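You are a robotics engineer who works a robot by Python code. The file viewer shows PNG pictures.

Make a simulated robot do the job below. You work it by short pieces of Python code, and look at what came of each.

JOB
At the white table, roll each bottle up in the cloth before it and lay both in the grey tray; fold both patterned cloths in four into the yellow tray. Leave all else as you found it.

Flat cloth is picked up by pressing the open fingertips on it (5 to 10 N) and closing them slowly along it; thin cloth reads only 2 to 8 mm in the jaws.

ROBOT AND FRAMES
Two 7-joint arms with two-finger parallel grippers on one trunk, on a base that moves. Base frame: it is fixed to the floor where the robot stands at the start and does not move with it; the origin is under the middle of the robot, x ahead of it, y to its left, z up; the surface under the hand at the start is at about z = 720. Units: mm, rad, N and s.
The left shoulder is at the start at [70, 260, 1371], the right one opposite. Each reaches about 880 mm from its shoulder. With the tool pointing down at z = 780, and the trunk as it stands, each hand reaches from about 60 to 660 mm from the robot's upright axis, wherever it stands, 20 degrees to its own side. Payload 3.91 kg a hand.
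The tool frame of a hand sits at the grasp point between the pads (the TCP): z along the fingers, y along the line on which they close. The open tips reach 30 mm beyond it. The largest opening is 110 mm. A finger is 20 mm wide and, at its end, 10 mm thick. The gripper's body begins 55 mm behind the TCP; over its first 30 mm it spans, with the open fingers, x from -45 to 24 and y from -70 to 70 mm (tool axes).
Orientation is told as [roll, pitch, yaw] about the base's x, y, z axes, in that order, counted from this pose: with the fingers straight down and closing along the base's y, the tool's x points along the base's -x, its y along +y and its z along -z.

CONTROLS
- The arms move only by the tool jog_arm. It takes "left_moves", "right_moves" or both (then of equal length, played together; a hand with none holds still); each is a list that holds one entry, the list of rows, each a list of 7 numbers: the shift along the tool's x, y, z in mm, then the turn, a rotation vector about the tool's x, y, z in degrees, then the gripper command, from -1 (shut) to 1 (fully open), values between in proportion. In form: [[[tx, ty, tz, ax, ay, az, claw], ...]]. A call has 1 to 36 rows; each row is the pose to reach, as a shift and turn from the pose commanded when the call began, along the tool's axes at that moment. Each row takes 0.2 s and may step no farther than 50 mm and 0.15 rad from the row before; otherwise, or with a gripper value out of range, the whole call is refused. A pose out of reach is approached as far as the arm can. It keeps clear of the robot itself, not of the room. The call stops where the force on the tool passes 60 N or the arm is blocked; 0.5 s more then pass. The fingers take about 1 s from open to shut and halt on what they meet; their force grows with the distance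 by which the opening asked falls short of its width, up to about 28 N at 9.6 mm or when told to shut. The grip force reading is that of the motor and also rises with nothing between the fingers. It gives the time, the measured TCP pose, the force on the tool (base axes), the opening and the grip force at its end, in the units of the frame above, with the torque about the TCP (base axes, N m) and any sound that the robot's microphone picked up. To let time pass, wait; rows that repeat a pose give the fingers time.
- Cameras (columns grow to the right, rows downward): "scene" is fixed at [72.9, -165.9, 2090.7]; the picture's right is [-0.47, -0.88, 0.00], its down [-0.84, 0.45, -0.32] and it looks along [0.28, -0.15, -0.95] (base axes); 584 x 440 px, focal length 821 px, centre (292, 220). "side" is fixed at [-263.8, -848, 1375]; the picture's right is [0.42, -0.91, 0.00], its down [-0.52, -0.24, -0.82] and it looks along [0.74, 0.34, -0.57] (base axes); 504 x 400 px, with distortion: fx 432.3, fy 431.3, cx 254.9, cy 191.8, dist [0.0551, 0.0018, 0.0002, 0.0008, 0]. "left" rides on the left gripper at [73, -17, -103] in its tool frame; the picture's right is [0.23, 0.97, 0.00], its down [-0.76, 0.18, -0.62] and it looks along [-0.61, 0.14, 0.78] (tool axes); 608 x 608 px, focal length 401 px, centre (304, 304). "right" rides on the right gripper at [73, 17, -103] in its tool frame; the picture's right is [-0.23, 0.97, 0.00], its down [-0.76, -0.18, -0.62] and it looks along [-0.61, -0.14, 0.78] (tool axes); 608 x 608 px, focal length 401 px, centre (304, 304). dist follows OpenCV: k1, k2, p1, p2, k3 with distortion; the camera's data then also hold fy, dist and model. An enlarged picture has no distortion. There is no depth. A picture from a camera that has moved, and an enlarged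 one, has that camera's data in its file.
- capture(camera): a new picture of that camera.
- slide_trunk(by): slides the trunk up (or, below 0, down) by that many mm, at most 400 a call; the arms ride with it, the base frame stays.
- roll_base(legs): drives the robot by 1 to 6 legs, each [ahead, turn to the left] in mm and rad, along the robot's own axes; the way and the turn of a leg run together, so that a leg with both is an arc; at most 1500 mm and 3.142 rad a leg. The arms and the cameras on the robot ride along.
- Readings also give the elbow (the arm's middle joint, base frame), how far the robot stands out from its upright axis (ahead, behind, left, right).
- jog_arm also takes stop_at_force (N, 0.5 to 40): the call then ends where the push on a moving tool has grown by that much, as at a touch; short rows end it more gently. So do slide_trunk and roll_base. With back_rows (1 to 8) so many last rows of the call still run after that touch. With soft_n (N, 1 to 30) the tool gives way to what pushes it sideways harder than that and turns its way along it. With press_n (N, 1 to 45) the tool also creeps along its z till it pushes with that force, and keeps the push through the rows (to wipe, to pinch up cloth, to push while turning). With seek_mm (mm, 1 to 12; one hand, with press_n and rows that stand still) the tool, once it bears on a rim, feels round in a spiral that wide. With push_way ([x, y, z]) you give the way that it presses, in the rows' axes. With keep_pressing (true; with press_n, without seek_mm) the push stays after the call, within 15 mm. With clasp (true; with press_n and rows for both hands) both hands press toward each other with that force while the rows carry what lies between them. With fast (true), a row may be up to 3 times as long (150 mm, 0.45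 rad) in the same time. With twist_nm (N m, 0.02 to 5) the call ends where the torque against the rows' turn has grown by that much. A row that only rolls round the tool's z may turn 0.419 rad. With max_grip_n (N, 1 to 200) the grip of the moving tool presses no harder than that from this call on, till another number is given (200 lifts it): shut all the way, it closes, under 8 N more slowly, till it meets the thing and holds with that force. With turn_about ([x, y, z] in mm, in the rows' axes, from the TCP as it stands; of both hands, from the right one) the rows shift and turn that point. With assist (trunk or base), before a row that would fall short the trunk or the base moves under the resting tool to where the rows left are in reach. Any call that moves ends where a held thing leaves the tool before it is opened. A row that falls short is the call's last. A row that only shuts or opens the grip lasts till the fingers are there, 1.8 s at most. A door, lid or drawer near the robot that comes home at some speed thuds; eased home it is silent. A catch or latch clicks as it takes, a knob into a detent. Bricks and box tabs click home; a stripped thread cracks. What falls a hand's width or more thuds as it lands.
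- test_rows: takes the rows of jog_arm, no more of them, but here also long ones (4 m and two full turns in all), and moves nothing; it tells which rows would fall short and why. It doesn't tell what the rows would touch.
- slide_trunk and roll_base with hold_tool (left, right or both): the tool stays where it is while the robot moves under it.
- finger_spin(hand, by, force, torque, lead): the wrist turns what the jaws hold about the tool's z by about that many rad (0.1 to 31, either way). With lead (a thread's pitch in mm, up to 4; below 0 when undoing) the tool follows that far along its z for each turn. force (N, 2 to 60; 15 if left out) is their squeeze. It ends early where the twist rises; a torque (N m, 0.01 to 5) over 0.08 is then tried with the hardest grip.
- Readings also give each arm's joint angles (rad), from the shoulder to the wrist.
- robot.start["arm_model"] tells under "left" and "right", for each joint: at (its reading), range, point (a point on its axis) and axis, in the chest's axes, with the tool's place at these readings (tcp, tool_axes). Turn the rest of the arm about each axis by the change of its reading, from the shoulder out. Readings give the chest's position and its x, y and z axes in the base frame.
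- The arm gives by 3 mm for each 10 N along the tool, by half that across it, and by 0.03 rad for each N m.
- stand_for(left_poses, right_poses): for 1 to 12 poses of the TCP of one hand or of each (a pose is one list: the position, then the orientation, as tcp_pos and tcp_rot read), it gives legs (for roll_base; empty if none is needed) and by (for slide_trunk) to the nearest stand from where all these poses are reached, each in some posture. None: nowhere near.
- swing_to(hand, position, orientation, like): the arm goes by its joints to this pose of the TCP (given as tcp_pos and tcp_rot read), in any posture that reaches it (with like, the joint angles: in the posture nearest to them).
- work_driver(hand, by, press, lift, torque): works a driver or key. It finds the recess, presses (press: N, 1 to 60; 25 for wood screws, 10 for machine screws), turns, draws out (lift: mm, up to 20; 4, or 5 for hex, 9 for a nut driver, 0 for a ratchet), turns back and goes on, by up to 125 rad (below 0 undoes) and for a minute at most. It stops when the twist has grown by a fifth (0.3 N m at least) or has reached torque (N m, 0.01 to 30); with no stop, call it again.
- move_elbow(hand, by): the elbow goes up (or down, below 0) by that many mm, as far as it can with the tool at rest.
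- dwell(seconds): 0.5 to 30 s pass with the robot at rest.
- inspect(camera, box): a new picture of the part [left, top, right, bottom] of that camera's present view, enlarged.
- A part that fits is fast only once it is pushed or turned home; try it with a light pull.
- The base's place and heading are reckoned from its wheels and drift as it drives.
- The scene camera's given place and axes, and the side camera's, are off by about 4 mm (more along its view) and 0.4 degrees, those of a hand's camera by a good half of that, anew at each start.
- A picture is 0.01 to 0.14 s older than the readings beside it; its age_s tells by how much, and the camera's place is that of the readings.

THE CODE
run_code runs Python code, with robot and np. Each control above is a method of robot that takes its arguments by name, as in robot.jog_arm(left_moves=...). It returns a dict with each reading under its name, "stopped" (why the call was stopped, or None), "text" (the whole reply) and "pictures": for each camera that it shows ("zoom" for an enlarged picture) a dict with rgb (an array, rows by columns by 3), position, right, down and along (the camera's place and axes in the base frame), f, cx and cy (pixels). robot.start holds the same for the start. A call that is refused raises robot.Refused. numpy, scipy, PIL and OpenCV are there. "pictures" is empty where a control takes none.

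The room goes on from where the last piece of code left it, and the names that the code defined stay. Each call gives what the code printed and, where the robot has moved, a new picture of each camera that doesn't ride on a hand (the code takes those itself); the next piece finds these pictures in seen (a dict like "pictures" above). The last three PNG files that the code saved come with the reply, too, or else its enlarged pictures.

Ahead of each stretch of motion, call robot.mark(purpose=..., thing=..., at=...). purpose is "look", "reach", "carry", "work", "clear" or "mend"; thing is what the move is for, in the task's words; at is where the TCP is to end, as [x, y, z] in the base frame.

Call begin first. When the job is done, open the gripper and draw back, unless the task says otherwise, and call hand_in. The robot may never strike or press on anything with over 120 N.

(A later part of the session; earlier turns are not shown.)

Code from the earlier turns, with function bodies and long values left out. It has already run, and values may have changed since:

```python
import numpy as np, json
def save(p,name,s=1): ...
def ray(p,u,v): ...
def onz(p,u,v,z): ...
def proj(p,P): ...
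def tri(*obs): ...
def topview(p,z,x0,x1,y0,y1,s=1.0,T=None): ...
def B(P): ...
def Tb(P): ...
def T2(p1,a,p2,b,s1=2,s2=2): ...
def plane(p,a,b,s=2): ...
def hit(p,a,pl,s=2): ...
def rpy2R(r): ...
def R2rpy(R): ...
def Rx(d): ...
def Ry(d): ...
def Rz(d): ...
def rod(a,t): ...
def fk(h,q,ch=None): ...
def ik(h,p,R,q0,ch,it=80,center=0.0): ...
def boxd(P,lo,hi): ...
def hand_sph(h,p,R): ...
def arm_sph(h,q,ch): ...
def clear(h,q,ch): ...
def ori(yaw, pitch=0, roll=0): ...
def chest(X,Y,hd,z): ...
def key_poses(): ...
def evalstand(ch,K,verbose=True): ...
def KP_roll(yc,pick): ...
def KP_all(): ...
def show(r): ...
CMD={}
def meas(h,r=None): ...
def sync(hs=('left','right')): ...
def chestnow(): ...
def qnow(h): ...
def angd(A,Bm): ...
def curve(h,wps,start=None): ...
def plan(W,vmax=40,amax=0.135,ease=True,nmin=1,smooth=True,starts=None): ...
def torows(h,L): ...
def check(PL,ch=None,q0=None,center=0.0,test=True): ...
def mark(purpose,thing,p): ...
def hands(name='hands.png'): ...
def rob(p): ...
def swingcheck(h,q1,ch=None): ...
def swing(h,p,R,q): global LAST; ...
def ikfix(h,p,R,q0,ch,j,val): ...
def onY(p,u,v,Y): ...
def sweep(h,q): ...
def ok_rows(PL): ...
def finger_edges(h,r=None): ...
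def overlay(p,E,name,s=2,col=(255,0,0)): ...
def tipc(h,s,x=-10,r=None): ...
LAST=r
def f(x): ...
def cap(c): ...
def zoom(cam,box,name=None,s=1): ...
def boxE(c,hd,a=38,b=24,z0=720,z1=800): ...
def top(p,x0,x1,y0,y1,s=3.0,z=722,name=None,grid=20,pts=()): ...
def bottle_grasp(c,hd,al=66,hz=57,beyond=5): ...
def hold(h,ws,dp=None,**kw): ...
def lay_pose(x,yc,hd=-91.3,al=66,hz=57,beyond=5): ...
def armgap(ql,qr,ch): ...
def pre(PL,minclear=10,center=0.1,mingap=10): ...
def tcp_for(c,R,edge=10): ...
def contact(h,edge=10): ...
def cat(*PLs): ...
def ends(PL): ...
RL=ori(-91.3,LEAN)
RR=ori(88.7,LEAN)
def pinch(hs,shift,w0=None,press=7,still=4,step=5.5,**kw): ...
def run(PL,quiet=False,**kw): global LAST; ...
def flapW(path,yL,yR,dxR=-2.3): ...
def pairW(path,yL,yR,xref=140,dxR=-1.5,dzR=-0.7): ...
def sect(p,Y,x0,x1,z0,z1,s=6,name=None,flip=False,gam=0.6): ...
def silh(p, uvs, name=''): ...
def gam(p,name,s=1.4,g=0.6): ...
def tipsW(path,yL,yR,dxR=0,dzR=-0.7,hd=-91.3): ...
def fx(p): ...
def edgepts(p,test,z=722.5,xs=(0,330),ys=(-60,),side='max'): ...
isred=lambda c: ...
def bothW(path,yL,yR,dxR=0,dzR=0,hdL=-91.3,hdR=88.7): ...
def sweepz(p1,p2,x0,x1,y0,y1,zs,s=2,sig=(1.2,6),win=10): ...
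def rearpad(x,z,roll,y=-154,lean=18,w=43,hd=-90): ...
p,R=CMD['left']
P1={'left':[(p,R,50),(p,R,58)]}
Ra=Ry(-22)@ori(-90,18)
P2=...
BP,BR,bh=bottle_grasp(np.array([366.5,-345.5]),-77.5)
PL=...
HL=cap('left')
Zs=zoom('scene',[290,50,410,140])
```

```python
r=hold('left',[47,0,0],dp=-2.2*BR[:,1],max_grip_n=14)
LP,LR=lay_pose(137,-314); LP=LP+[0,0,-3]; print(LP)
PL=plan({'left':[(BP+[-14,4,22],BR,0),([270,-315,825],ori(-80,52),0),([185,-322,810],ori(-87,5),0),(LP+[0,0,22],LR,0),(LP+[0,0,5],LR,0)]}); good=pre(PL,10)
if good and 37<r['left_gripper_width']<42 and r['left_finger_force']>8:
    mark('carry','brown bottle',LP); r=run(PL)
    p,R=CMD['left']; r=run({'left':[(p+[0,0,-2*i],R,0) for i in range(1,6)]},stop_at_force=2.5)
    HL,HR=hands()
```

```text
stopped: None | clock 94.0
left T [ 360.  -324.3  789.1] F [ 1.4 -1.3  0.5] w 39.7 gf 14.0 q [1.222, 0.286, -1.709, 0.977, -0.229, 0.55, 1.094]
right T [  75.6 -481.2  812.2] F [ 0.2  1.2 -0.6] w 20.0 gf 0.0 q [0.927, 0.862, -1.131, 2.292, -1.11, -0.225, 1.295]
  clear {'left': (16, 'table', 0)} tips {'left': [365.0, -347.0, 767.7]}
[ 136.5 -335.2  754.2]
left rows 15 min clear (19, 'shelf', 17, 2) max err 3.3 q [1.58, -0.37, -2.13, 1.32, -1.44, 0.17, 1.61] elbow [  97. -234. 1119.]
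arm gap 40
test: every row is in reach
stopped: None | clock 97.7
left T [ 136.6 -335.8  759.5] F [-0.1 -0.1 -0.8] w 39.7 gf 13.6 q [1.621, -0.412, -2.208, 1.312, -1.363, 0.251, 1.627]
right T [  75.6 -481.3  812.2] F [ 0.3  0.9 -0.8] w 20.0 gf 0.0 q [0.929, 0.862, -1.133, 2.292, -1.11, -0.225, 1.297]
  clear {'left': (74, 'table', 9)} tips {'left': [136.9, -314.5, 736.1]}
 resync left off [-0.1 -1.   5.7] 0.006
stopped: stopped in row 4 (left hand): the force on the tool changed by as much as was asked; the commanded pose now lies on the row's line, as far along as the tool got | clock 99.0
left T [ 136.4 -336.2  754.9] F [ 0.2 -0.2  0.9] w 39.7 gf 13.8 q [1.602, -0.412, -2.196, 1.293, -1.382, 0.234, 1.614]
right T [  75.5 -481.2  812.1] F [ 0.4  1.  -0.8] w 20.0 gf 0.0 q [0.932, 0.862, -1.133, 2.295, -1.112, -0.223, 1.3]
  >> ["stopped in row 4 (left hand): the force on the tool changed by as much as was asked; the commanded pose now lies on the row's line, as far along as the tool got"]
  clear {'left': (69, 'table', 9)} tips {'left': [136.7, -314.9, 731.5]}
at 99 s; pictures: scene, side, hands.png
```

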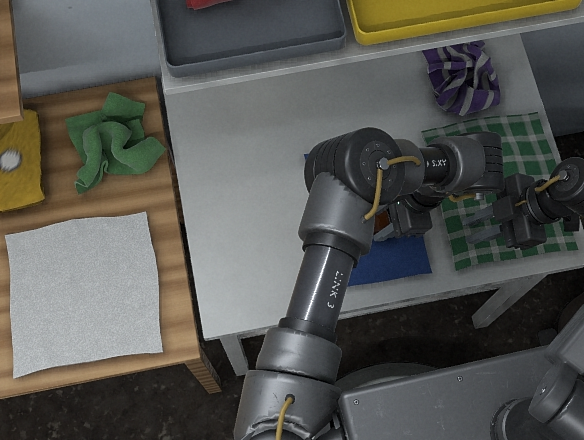

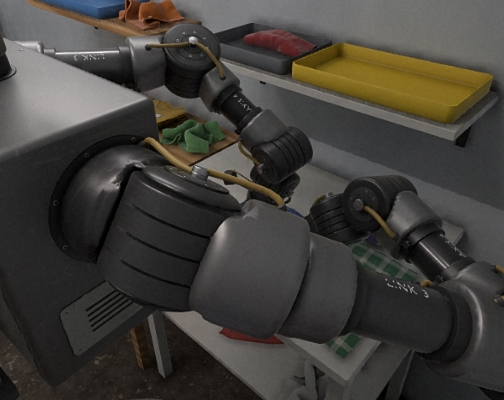

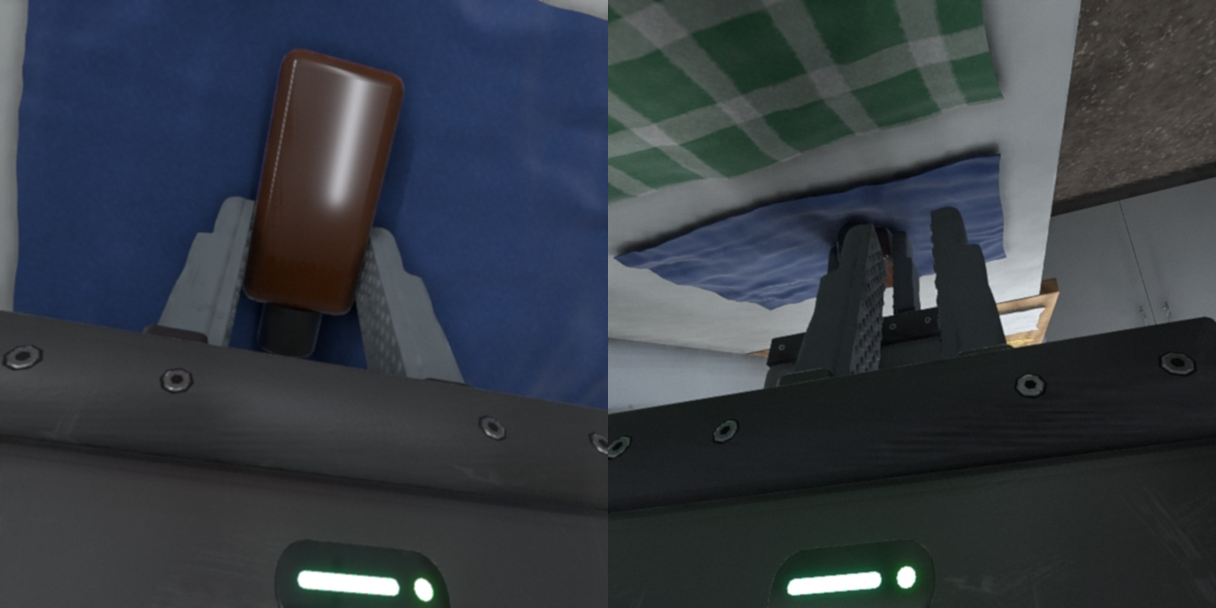

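```python
isblue=lambda c:(c[:,2]>1.35*c[:,0])&(c[:,2]>1.15*c[:,1])
ys=(-240,-262,-280,-312,-345,-365,-390)
for nm,p in (('L',HL),('R',HR)): print(nm,edgepts(p,isblue,xs=(10,80),ys=ys,side='min'))
p,R=CMD['left']; pr,Rr=CMD['right']
cL=np.array([37+4.5+10.5,-265,721.]); cR=np.array([36+4.5+10.5,-362,721.])
P1={'left':[(p,R,47),(p,R,54)],'right':[(pr,Rr,21)]*2}
P2=plan({'left':[(p+[0,0,38],Ry(0)@ori(-91.3,-20),54),(tcp_for(cL+[30,-25,50],ori(-91.3,10)),ori(-91.3,10),36),(tcp_for(cL+[0,0,25],RL),RL,21),(tcp_for(cL+[0,0,9],RL),RL,21)],
         'right':[(pr,Rr,21),(pr+[-10,35,-5],RR,21),(tcp_for(cR+[0,-4,27],RR),RR,21),(tcp_for(cR+[0,0,9],RR),RR,21)]},starts=ends(P1))
PL=cat(P1,P2); good=pre(PL)
if good:
    mark('reach','near edge of the blue cloth',PL['left'][-1][0]); r=run(PL); HL,HR=hands()
    for nm,p in (('L',HL),('R',HR)): print(nm,edgepts(p,isblue,xs=(10,80),ys=(-230,-240,-250,-258,-370,-380,-390),side='min'))
    Zs=zoom('scene',[290,170,460,310]); top(Zs,10,220,-440,-190,4,z=745,name='z1.png')
```

```text
L [None, 46.5, 35.0, 33.0, 34.0, 32.5, None]
R [39.0, 40.0, 38.0, 36.5, 37.0, 36.5, 35.0]
left rows 12 min clear (55, 'table', 0, 11) max err 3.7 q [1.09, 0.65, -1.52, 2.16, -0.94, -0.3, 1.21] elbow [ 26. 130. 984.]
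right rows 12 min clear (55, 'table', 0, 11) max err 0.0 q [1.08, 0.54, -1.54, 2.17, -0.94, -0.45, 1.39] elbow [  72. -760.  972.]
arm gap 38
test: every row is in reach
stopped: None | clock 102.4
left T [  52.1 -255.5  760.5] F [ 1.1 -0.7 -0.3] w 20.5 gf 0.0 q [1.367, 0.609, -1.957, 2.168, -0.602, -0.284, 1.241]
right T [  51.1 -372.1  760.1] F [ 0.1  1.  -0.4] w 20.0 gf 0.1 q [0.888, 0.513, -1.264, 2.162, -1.173, -0.478, 1.351]
  clear {'left': (55, 'table', 0), 'right': (55, 'table', 0)} tips {'left': [52.0, -264.4, 730.2], 'right': [51.3, -363.1, 729.8]}
L [36.5, 37.0, 37.5, 37.5, 48.0, 49.0, 48.5]
R [58.0, 56.5, 54.5, 54.5, 36.0, 35.5, 35.0]
at 102 s; pictures: scene, side, hands.png, z1.png
```

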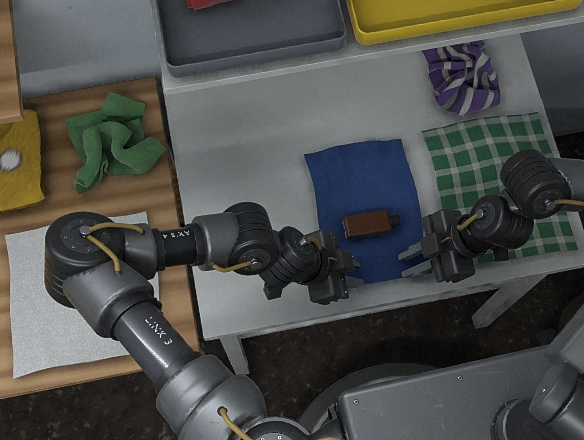

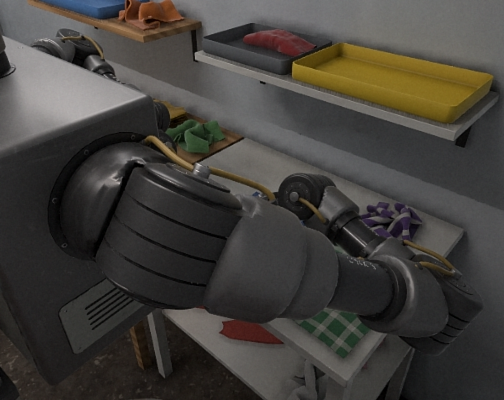

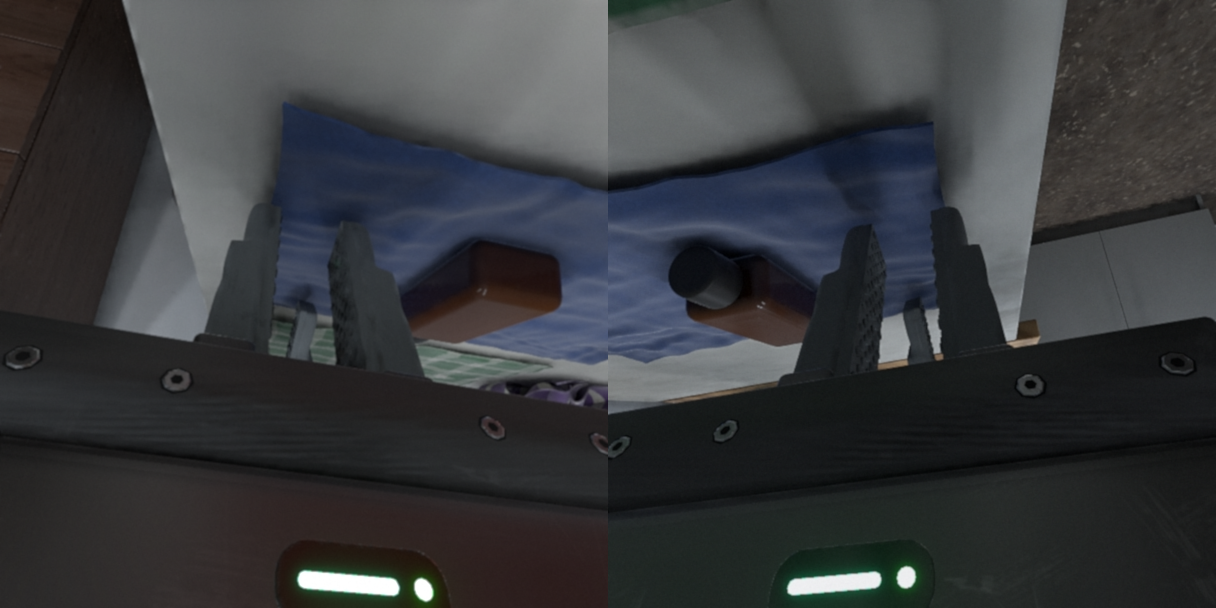

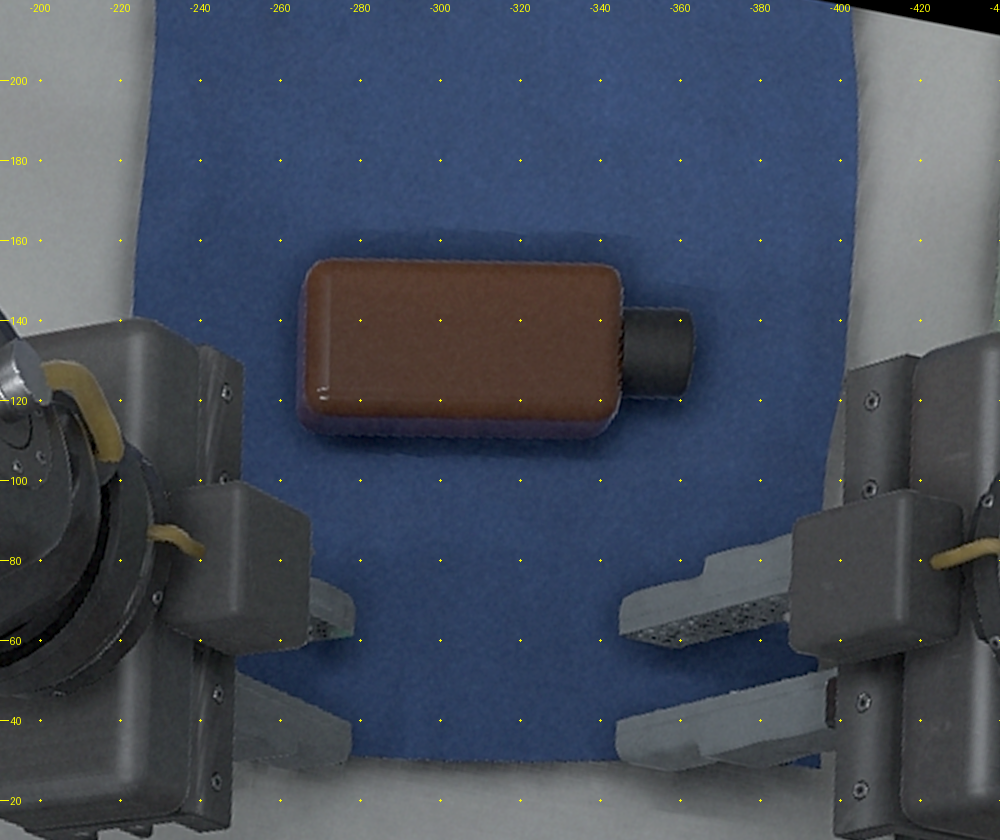

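```python
mark('work','blue cloth round the brown bottle',tcp_for([150,-266,753],RL))
r=pinch(['left','right'],{'left':[1,0,0],'right':[1,0,0]},still=4)
if min(r['left_gripper_width'],r['right_gripper_width'])>0.9:
    yl,yr=contact('left')[1],contact('right')[1]
    PL=plan(bothW([(66,742,3,36,0),(88,768,10,38,0),(120,776,19,40,0),(150,755,27,42,0)],yl-1.5,yr-0.5,dxR=-1.5),vmax=16)
    if pre(PL):
        r=run(PL)
HL,HR=hands(); Zs=zoom('scene',[290,150,460,290]); top(Zs,50,230,-440,-190,4,z=745,name='z1.png')
```

```text
resync left off [ -1.8  -0.3 -10. ] 0.006
 resync right off [ -0.8  -0.2 -10.6] 0.009
stopped: None | clock 104.5
left T [  58.7 -256.2  752. ] F [-0.9 -2.2  7.3] w 1.9 gf 25.3 q [1.346, 0.606, -1.953, 2.124, -0.59, -0.257, 1.203]
right T [  58.2 -371.2  751.2] F [-1.8  2.6  6.5] w 1.9 gf 27.5 q [0.873, 0.513, -1.258, 2.11, -1.15, -0.457, 1.283]
  clear {'left': (46, 'table', 0), 'right': (46, 'table', 0)} tips {'left': [58.6, -265.4, 721.7], 'right': [58.2, -362.1, 720.9]}
left rows 10 min clear (30, 'shelf', 17, 9) max err 0.0 q [1.27, 0.49, -1.61, 1.47, -0.97, 0.53, 1.15] elbow [  76.   77. 1030.]
right rows 10 min clear (33, 'shelf', 17, 9) max err 0.0 q [1.21, 0.47, -1.53, 1.55, -0.95, 0.38, 1.3] elbow [  98. -738. 1013.]
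arm gap 113
test: every row is in reach
 resync left off [ 2.   1.2 -1.1] 0.004
 resync right off [ 1.  -0.2 -2.1] 0.003
stopped: None | clock 107.0
left T [ 165.4 -253.   779.6] F [ 0.5 -2.5  0. ] w 1.9 gf 24.9 q [1.414, 0.48, -1.895, 1.511, -0.691, 0.616, 1.283]
right T [ 162.4 -375.4  778.9] F [ 0.5  2.7 -0.6] w 1.8 gf 28.1 q [1.077, 0.442, -1.26, 1.501, -1.187, 0.274, 1.199]
  clear {'left': (37, 'shelf', 17), 'right': (28, 'shelf', 17)} tips {'left': [152.0, -265.7, 753.9], 'right': [149.4, -362.8, 753.0]}
at 107 s; pictures: scene, side, hands.png, z1.png
```

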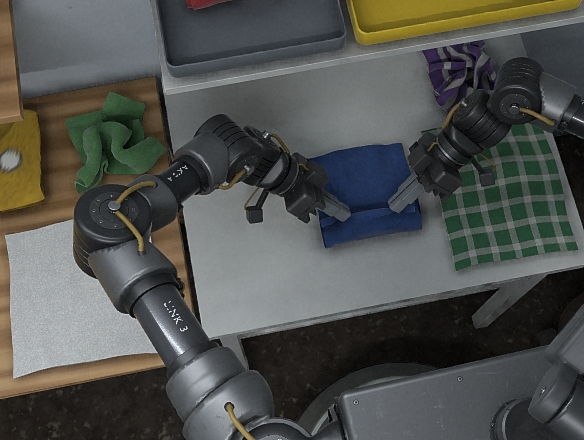

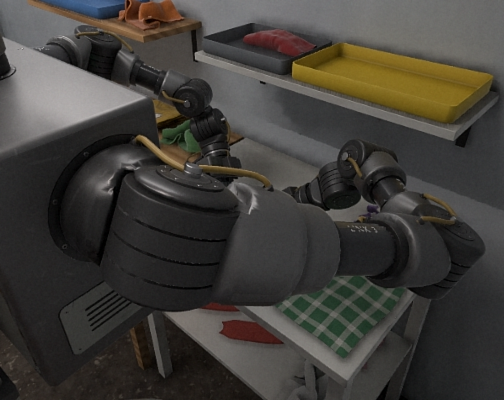

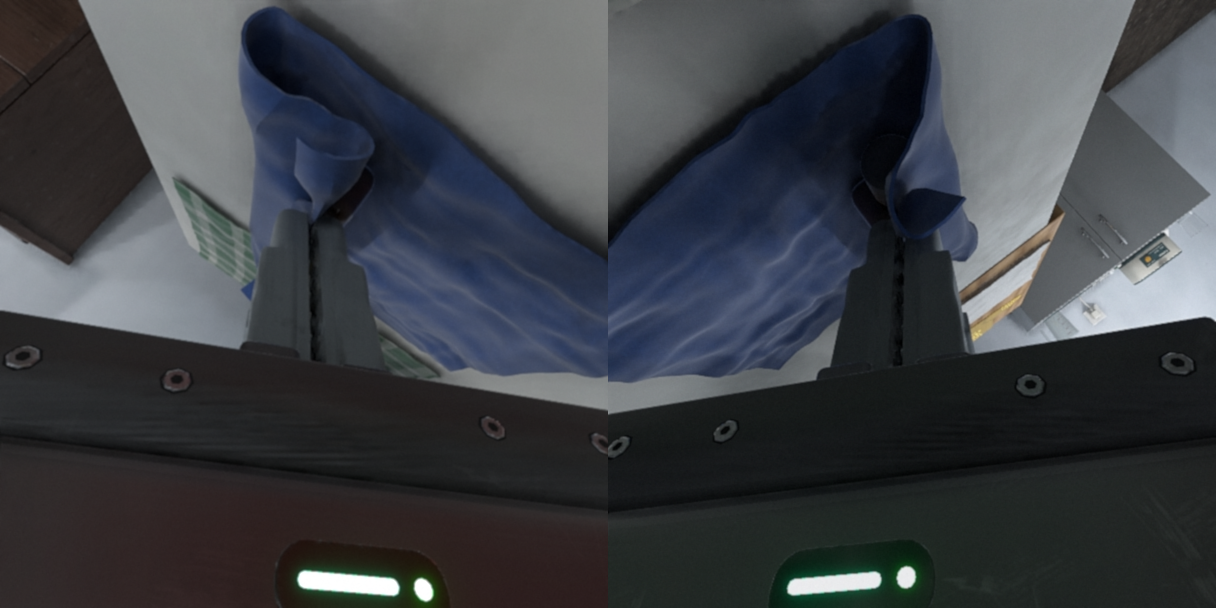

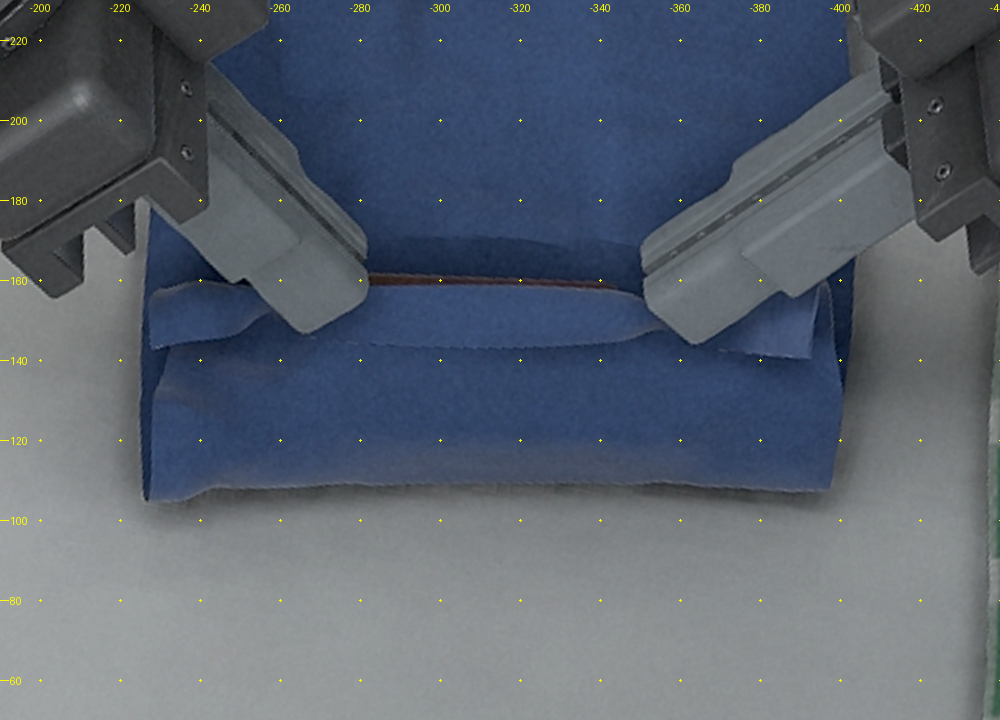

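```python
yl,yr=contact('left')[1],contact('right')[1]
P0={h:[(CMD[h][0]+[0,0,1.0],CMD[h][1],w) for w in (7,8)] for h in CMD}
P1=plan(bothW([(160,754,24,42,8),(176,752,17,42,9),(196,750,8,42,14)],yl,yr,dxR=-2.5,dzR=-0.7),starts=ends(P0),vmax=9,ease=False)
P2=plan(bothW([(240,748,0,42,21),(268,740,0,42,21)],-270,-366,dxR=-1,dzR=-0.7),starts=ends(P1),vmax=22)
PL=cat(P0,P1,P2)
if pre(PL):
    mark('reach','far edge of the blue cloth',PL['left'][-1][0]); r=run(PL)
    HL,HR=hands(); Zs=zoom('scene',[280,120,460,270]); top(Zs,90,320,-440,-190,4,z=735,name='z1.png')
    ys=(-240,-255,-270,-290,-316,-345,-366,-380,-395)
    for nm,p in (('L',HL),('R',HR)): print(nm,edgepts(p,isblue,xs=(240,310),ys=ys))
```

```text
left rows 11 min clear (7, 'shelf', 17, 10) max err 0.0 q [1.24, 0.43, -1.5, 1.29, -0.92, 0.27, 0.77] elbow [  82.   58. 1017.]
right rows 11 min clear (13, 'shelf', 17, 10) max err 0.0 q [1.18, 0.44, -1.43, 1.38, -0.89, 0.12, 0.89] elbow [ 100. -725. 1002.]
arm gap 136
test: every row is in reach
at 107 s; pictures: scene, side
```

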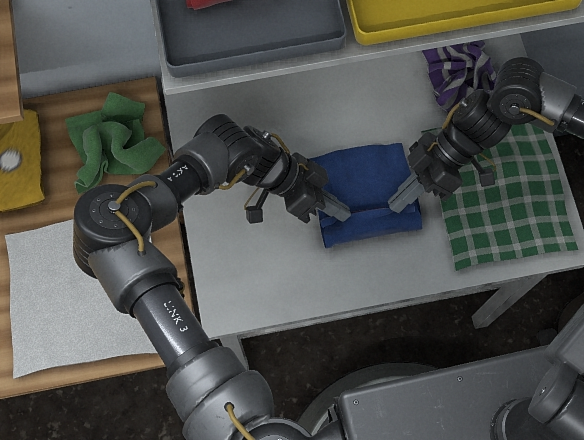

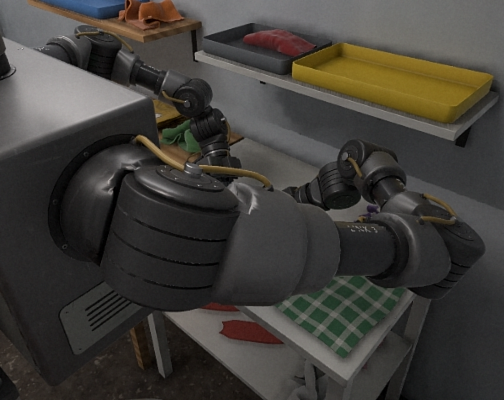

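```python
P1=plan(bothW([(160,754,24,43,8),(176,752,16,44,9),(196,749,7,45,14)],yl,yr,dxR=-2.5,dzR=-0.7),starts=ends(P0),vmax=9,ease=False)
P2=plan(bothW([(236,743,0,47,21),(266,734,0,47,21)],-270,-366,dxR=-1,dzR=-0.7),starts=ends(P1),vmax=22)
PL=cat(P0,P1,P2)
if pre(PL):
    mark('reach','far edge of the blue cloth',PL['left'][-1][0]); r=run(PL)
    HL,HR=hands(); Zs=zoom('scene',[280,120,460,270]); top(Zs,90,320,-440,-190,4,z=735,name='z1.png')
    ys=(-240,-255,-270,-290,-316,-345,-366,-380,-395)
    for nm,p in (('L',HL),('R',HR)): print(nm,edgepts(p,isblue,xs=(240,310),ys=ys))
```

```text
left rows 11 min clear (26, 'shelf', 17, 10) max err 0.0 q [1.18, 0.45, -1.45, 1.27, -0.88, 0.32, 0.71] elbow [  72.   66. 1001.]
right rows 11 min clear (30, 'table', 0, 10) max err 0.0 q [1.12, 0.46, -1.37, 1.37, -0.85, 0.16, 0.82] elbow [  88. -735.  983.]
arm gap 138
test: every row is in reach
stopped: None | clock 109.9
left T [ 265.8 -254.8  762.2] F [ 0.9 -1.3 -0.3] w 19.7 gf 0.0 q [1.382, 0.452, -1.908, 1.339, -0.475, 0.454, 0.974]
right T [ 264.8 -381.5  761.4] F [ 0.2  1.1 -0.9] w 19.6 gf 0.0 q [1.072, 0.449, -1.267, 1.346, -0.937, 0.133, 0.766]
  clear {'left': (31, 'table', 0), 'right': (31, 'table', 0)} tips {'left': [265.4, -269.9, 734.4], 'right': [264.9, -366.4, 733.7]}
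L [285.0, 285.5, 287.5, 290.5, 284.5, 287.5, 290.0, 267.0, 284.5]
R [284.5, 286.0, 307.5, 305.0, 297.0, 289.5, 286.5, 286.5, 284.5]
at 110 s; pictures: scene, side, hands.png, z1.png
```

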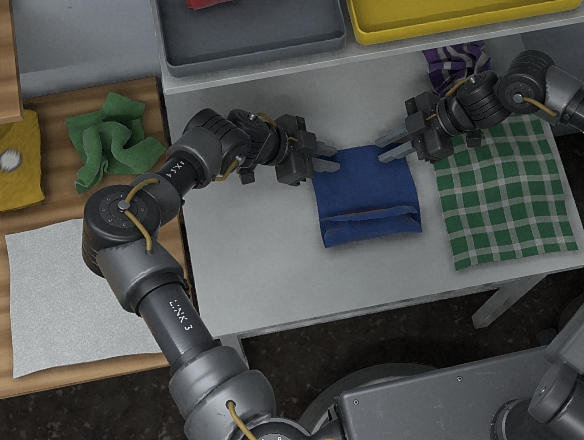

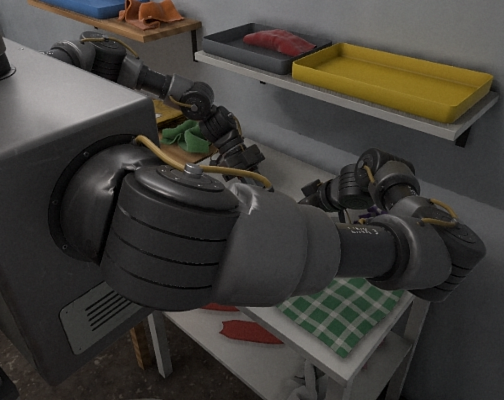

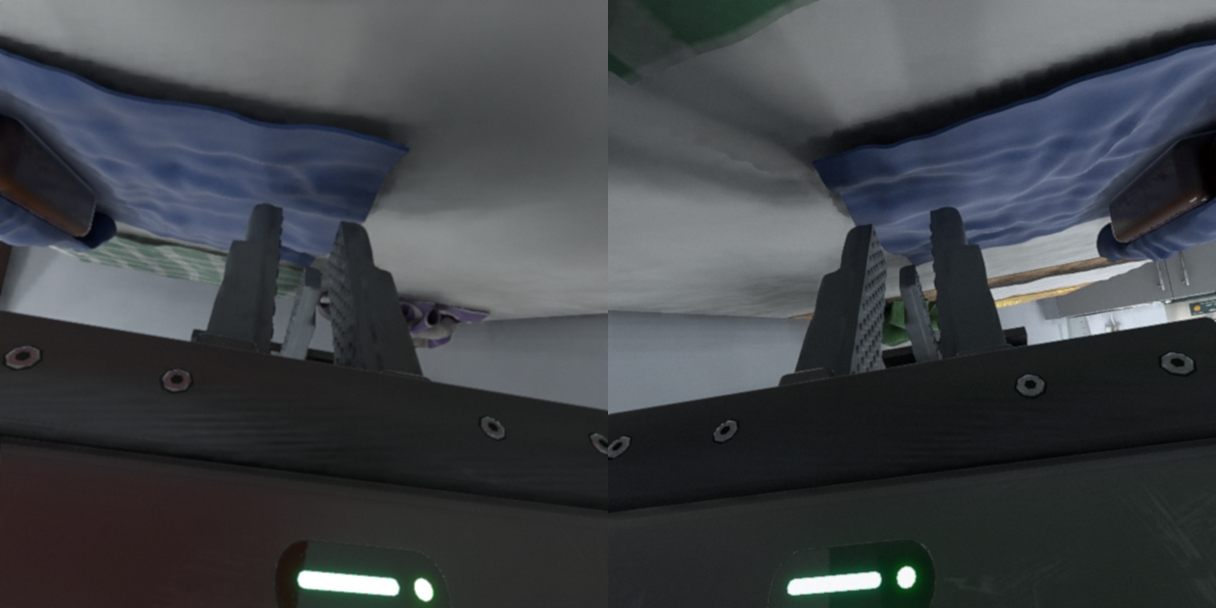

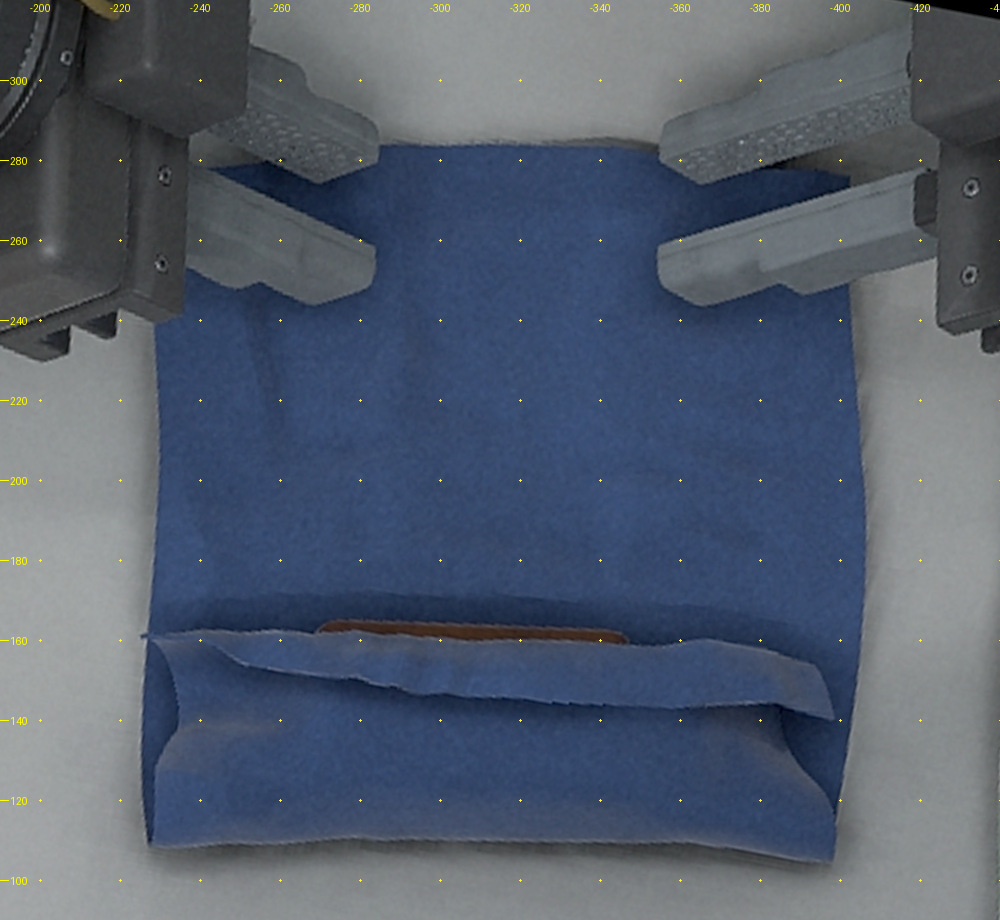

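```python
PL=plan(bothW([(273,727,0,47,20)],-270,-366,dxR=-1,dzR=-0.7),vmax=8)
if pre(PL):
    r=run(PL,quiet=True); print(contact('left'),contact('right'))
    mark('work','blue cloth round the brown bottle',tcp_for([88,-268,731],RL))
    r=pinch(['left','right'],{'left':[-1,0,0],'right':[-1,0,0]},still=3); HL,HR=hands()
    yl,yr=contact('left')[1],contact('right')[1]
    PL=plan(bothW([(260,748,-2,47,0),(236,786,-6,45,0),(196,812,-12,42,0),(150,818,-18,39,0),(108,800,-26,36,0),(86,770,-32,33,0),(80,745,-35,32,0),(79,730,-36,32,0)],yl+1.5,yr+2.5,dxR=-1.5),vmax=22)
    print(pre(PL))
```

```text
left rows 2 min clear (24, 'table', 0, 1) max err 0.0 q [1.21, 0.44, -1.53, 1.22, -0.82, 0.37, 0.72] elbow [  77.   60. 1006.]
right rows 2 min clear (23, 'table', 0, 1) max err 0.0 q [1.11, 0.44, -1.36, 1.32, -0.86, 0.17, 0.79] elbow [  90. -728.  978.]
arm gap 154
test: every row is in reach
[ 272.5 -269.9  727.2] [ 271.6 -366.4  726.1]
 resync left off [ 0.4 -0.7 -6.7] 0.012
 resync right off [ 0.3  0.2 -6.6] 0.009
stopped: None | clock 112.8
left T [ 266.2 -255.4  749.6] F [ 3.1 -1.7  7.4] w 0.0 gf 21.1 q [1.353, 0.445, -1.906, 1.311, -0.457, 0.454, 0.948]
right T [ 264.2 -380.9  748.7] F [2.  2.1 6.3] w 1.8 gf 27.8 q [1.047, 0.443, -1.271, 1.323, -0.911, 0.131, 0.738]
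  clear {'left': (17, 'table', 0), 'right': (16, 'table', 0)} tips {'left': [266.1, -270.8, 721.9], 'right': [264.6, -365.5, 721.1]}
left rows 16 min clear (22, 'shelf', 17, 2) max err 0.0 q [0.55, 0.67, -1.19, 2.32, -0.63, -1.0, 0.33] elbow [-85. 134. 868.]
right rows 16 min clear (26, 'shelf', 17, 2) max err 0.0 q [0.42, 0.54, -1.13, 2.3, -0.48, -1.17, 0.18] elbow [ -80. -767.  827.]
arm gap 98
test: every row is in reach
True
at 113 s; pictures: scene, side, hands.png
```

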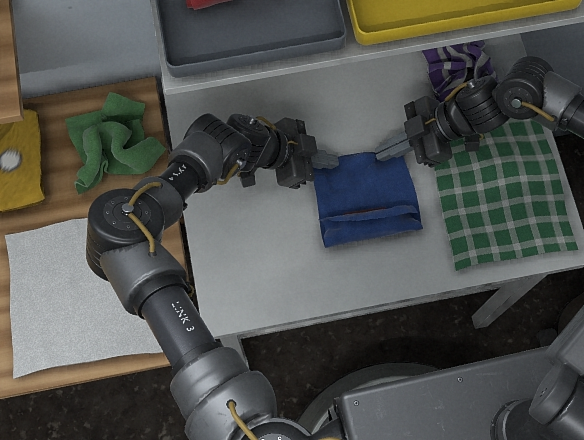

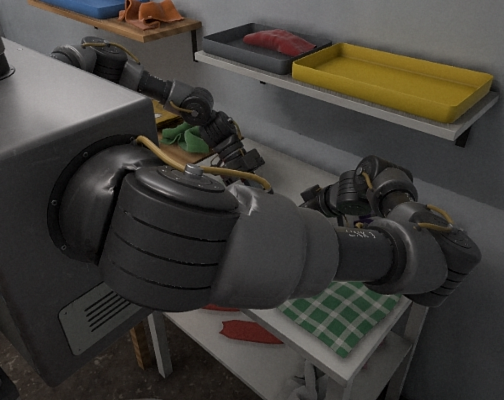

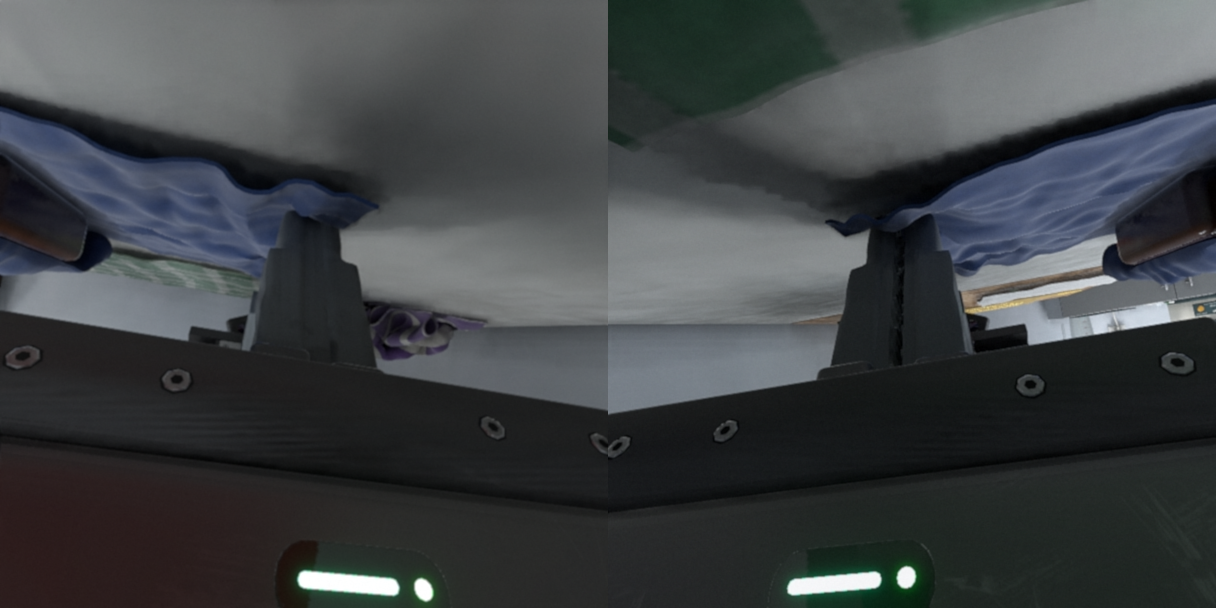

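```python
Zs=zoom('scene',[290,125,430,225]); top(Zs,190,310,-420,-210,5,z=724,name='z1.png')
ZL=zoom('left',[200,120,420,340]); gam(ZL,'z2.png',1.3)
for h in CMD:
    p,R=meas(h); print(h,R[:,1].round(4).tolist(),LAST[h+'_wrist_torque'])
print(edgepts(HL,isblue,xs=(240,310),ys=(-235,-245,-255,-265)))
```

```text
left [0.9996, -0.0253, 0.0095] [-0.03, 0.08, -0.08]
right [-0.9998, 0.0212, -0.0027] [0.12, -0.07, 0.0]
[264.5, 283.5, 281.5, 281.0]
at 113 s; pictures: z1.png, z2.png
```

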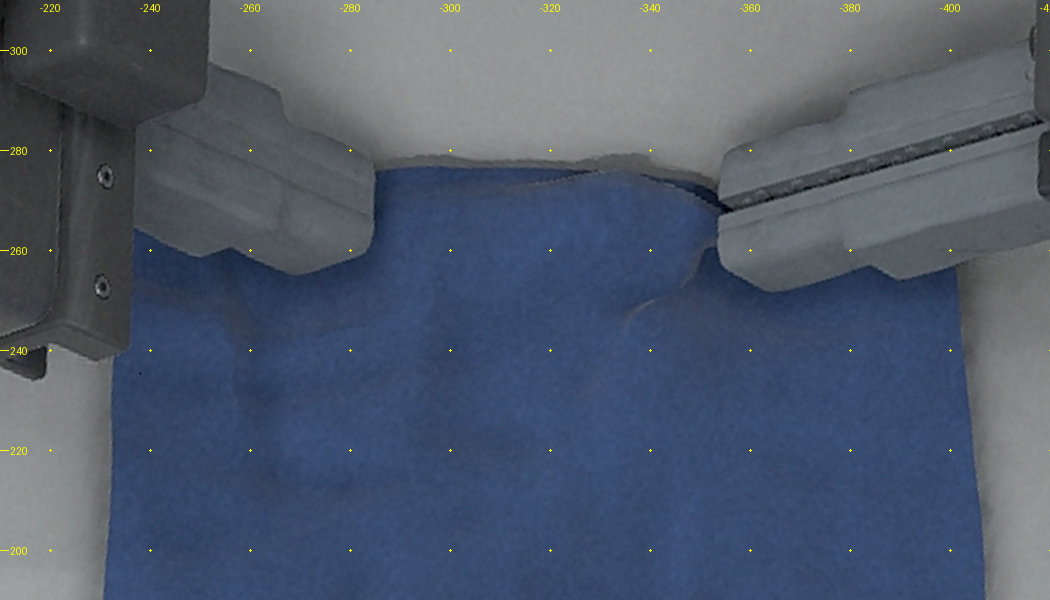

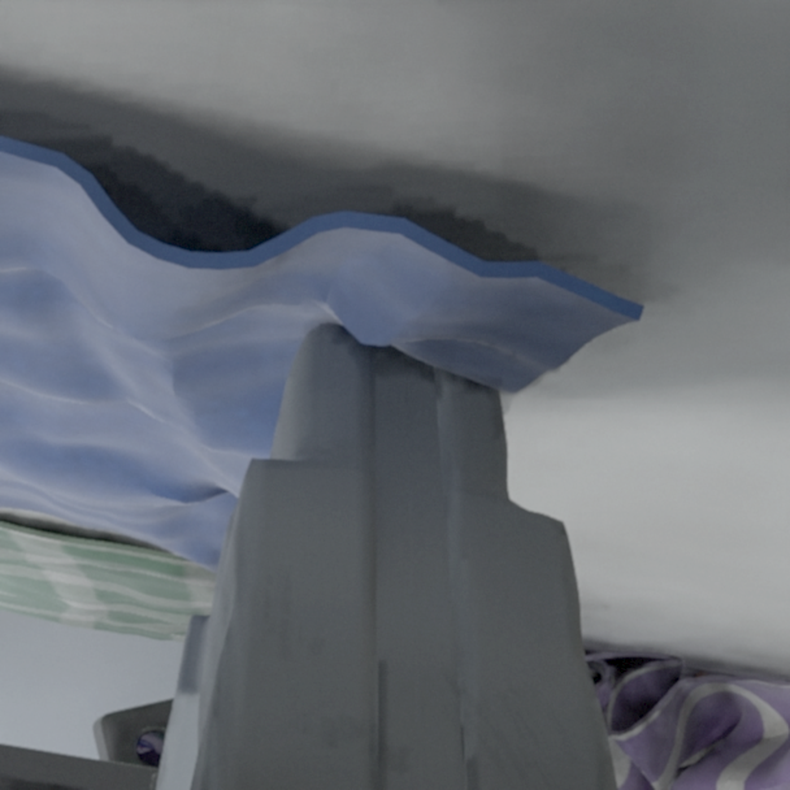

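```python
R=ori(-91.3,47); p,_=CMD['left']
PL={'left':[(p+[0,0,7],R,0),(p+[-1,0,11],R,14),(tcp_for([261.5,-270,729],R),R,27),(tcp_for([261,-270,726.5],R),R,27)]}
mark('mend','far edge of the blue cloth',PL['left'][-1][0])
r=run(PL); HL=cap('left'); print(edgepts(HL,isblue,xs=(240,310),ys=(-235,-245,-255,-265,-270)))
r=pinch(['left'],{'left':[-0.6,0,0]},still=3,press=8); HL,HR=hands()
```

```text
stopped: None | clock 114.0
left T [ 260.3 -254.4  752.8] F [ 1.1 -0.7 -0.2] w 27.0 gf 0.0 q [1.36, 0.459, -1.899, 1.347, -0.471, 0.433, 0.956]
right T [ 264.3 -380.9  748.7] F [1.6 1.7 6.7] w 1.8 gf 28.1 q [1.047, 0.443, -1.271, 1.325, -0.913, 0.133, 0.74]
  clear {'left': (22, 'table', 0)} tips {'left': [260.0, -269.5, 725.0]}
[274.0, 287.5, 287.0, 285.0, 282.5]
 resync left off [-0.3 -0.1 -6.3] 0.009
stopped: None | clock 116.2
left T [ 254.5 -254.7  749.4] F [ 2.3 -1.3  7.1] w 1.8 gf 28.1 q [1.346, 0.469, -1.892, 1.363, -0.464, 0.419, 0.953]
right T [ 263.9 -381.1  748.7] F [1.6 1.5 6.3] w 1.8 gf 28.0 q [1.047, 0.443, -1.271, 1.323, -0.913, 0.133, 0.74]
  clear {'left': (18, 'table', 0)} tips {'left': [254.3, -270.1, 721.8]}
at 116 s; pictures: scene, side, hands.png
```

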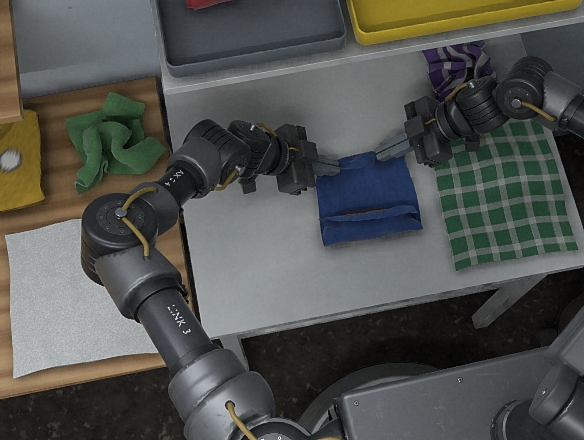

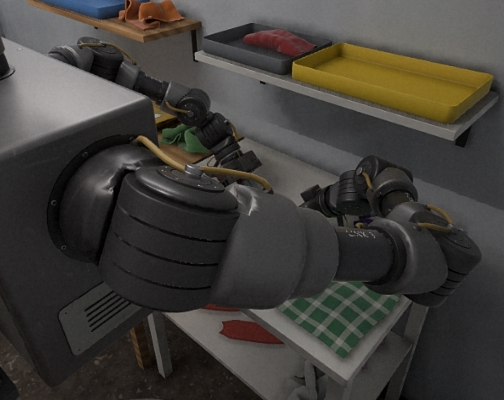

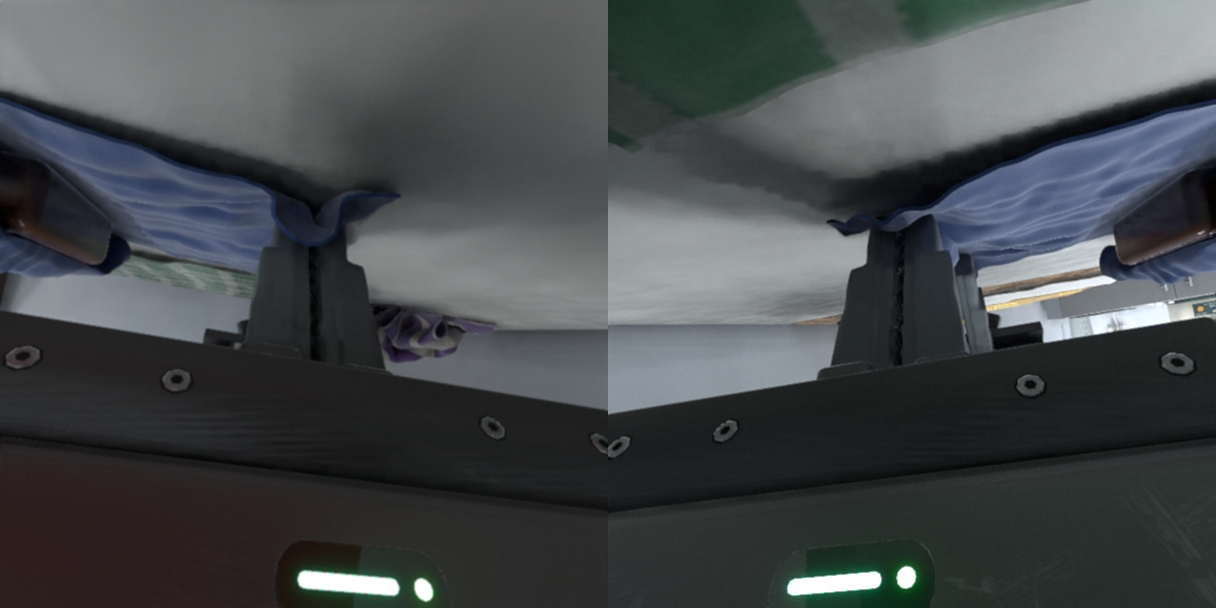

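```python
def twoW(pl,pr,yL,yR,hdL=-91.3,hdR=88.7):
    W={'left':[],'right':[]}
    for (x,z,roll,lean,w),(xr,zr) in zip(pl,pr):
        for h,y,a,xx,zz in (('left',yL,hdL,x,z),('right',yR,hdR,xr,zr)):
            Rr=Ry(roll)@ori(a,lean); W[h].append((tcp_for([xx,y,zz],Rr),Rr,w))
    return W
PL=plan(twoW([(250,745,-2,47,0),(226,783,-6,45,0),(192,806,-12,42,0),(155,810,-18,39,0),(118,795,-25,36,0),(97,768,-30,33,0),(90,745,-33,32,0),(88,730,-33,32,0)],
             [(259,747),(233,791),(195,818),(152,822),(108,803),(85,772),(78,746),(77,729.3)],-269,-363.5),vmax=22)
if pre(PL):
    mark('work','blue cloth round the brown bottle',PL['left'][-1][0]); r=run(PL); HL,HR=hands()
    Zs=zoom('scene',[290,170,470,310]); top(Zs,20,200,-440,-190,4,z=740,name='z1.png')
```

```text
left rows 16 min clear (26, 'table', 0, 0) max err 0.0 q [0.69, 0.66, -1.27, 2.29, -0.73, -0.94, 0.54] elbow [-52. 133. 892.]
right rows 16 min clear (25, 'shelf', 17, 2) max err 0.0 q [0.62, 0.55, -1.28, 2.3, -0.68, -1.14, 0.56] elbow [ -27. -768.  861.]
arm gap 99
test: every row is in reach
 resync left off [ 0.1  1.2 -2.5] 0.004
 resync right off [-0.5 -1.  -2.9] 0.005
stopped: None | clock 120.0
left T [  71.4 -260.4  753.4] F [ 0.9 -1.1  0.4] w 1.8 gf 27.7 q [1.096, 0.663, -1.901, 2.286, -0.227, -0.935, 0.527]
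right T [  59.6 -372.   752.1] F [ 0.2  1.2 -1. ] w 1.7 gf 28.2 q [0.567, 0.541, -1.223, 2.293, -0.709, -1.14, 0.527]
  clear {'left': (32, 'table', 2), 'right': (34, 'table', 10)} tips {'left': [88.1, -267.9, 727.6], 'right': [76.4, -364.6, 726.4]}
at 120 s; pictures: scene, side, hands.png, z1.png
```

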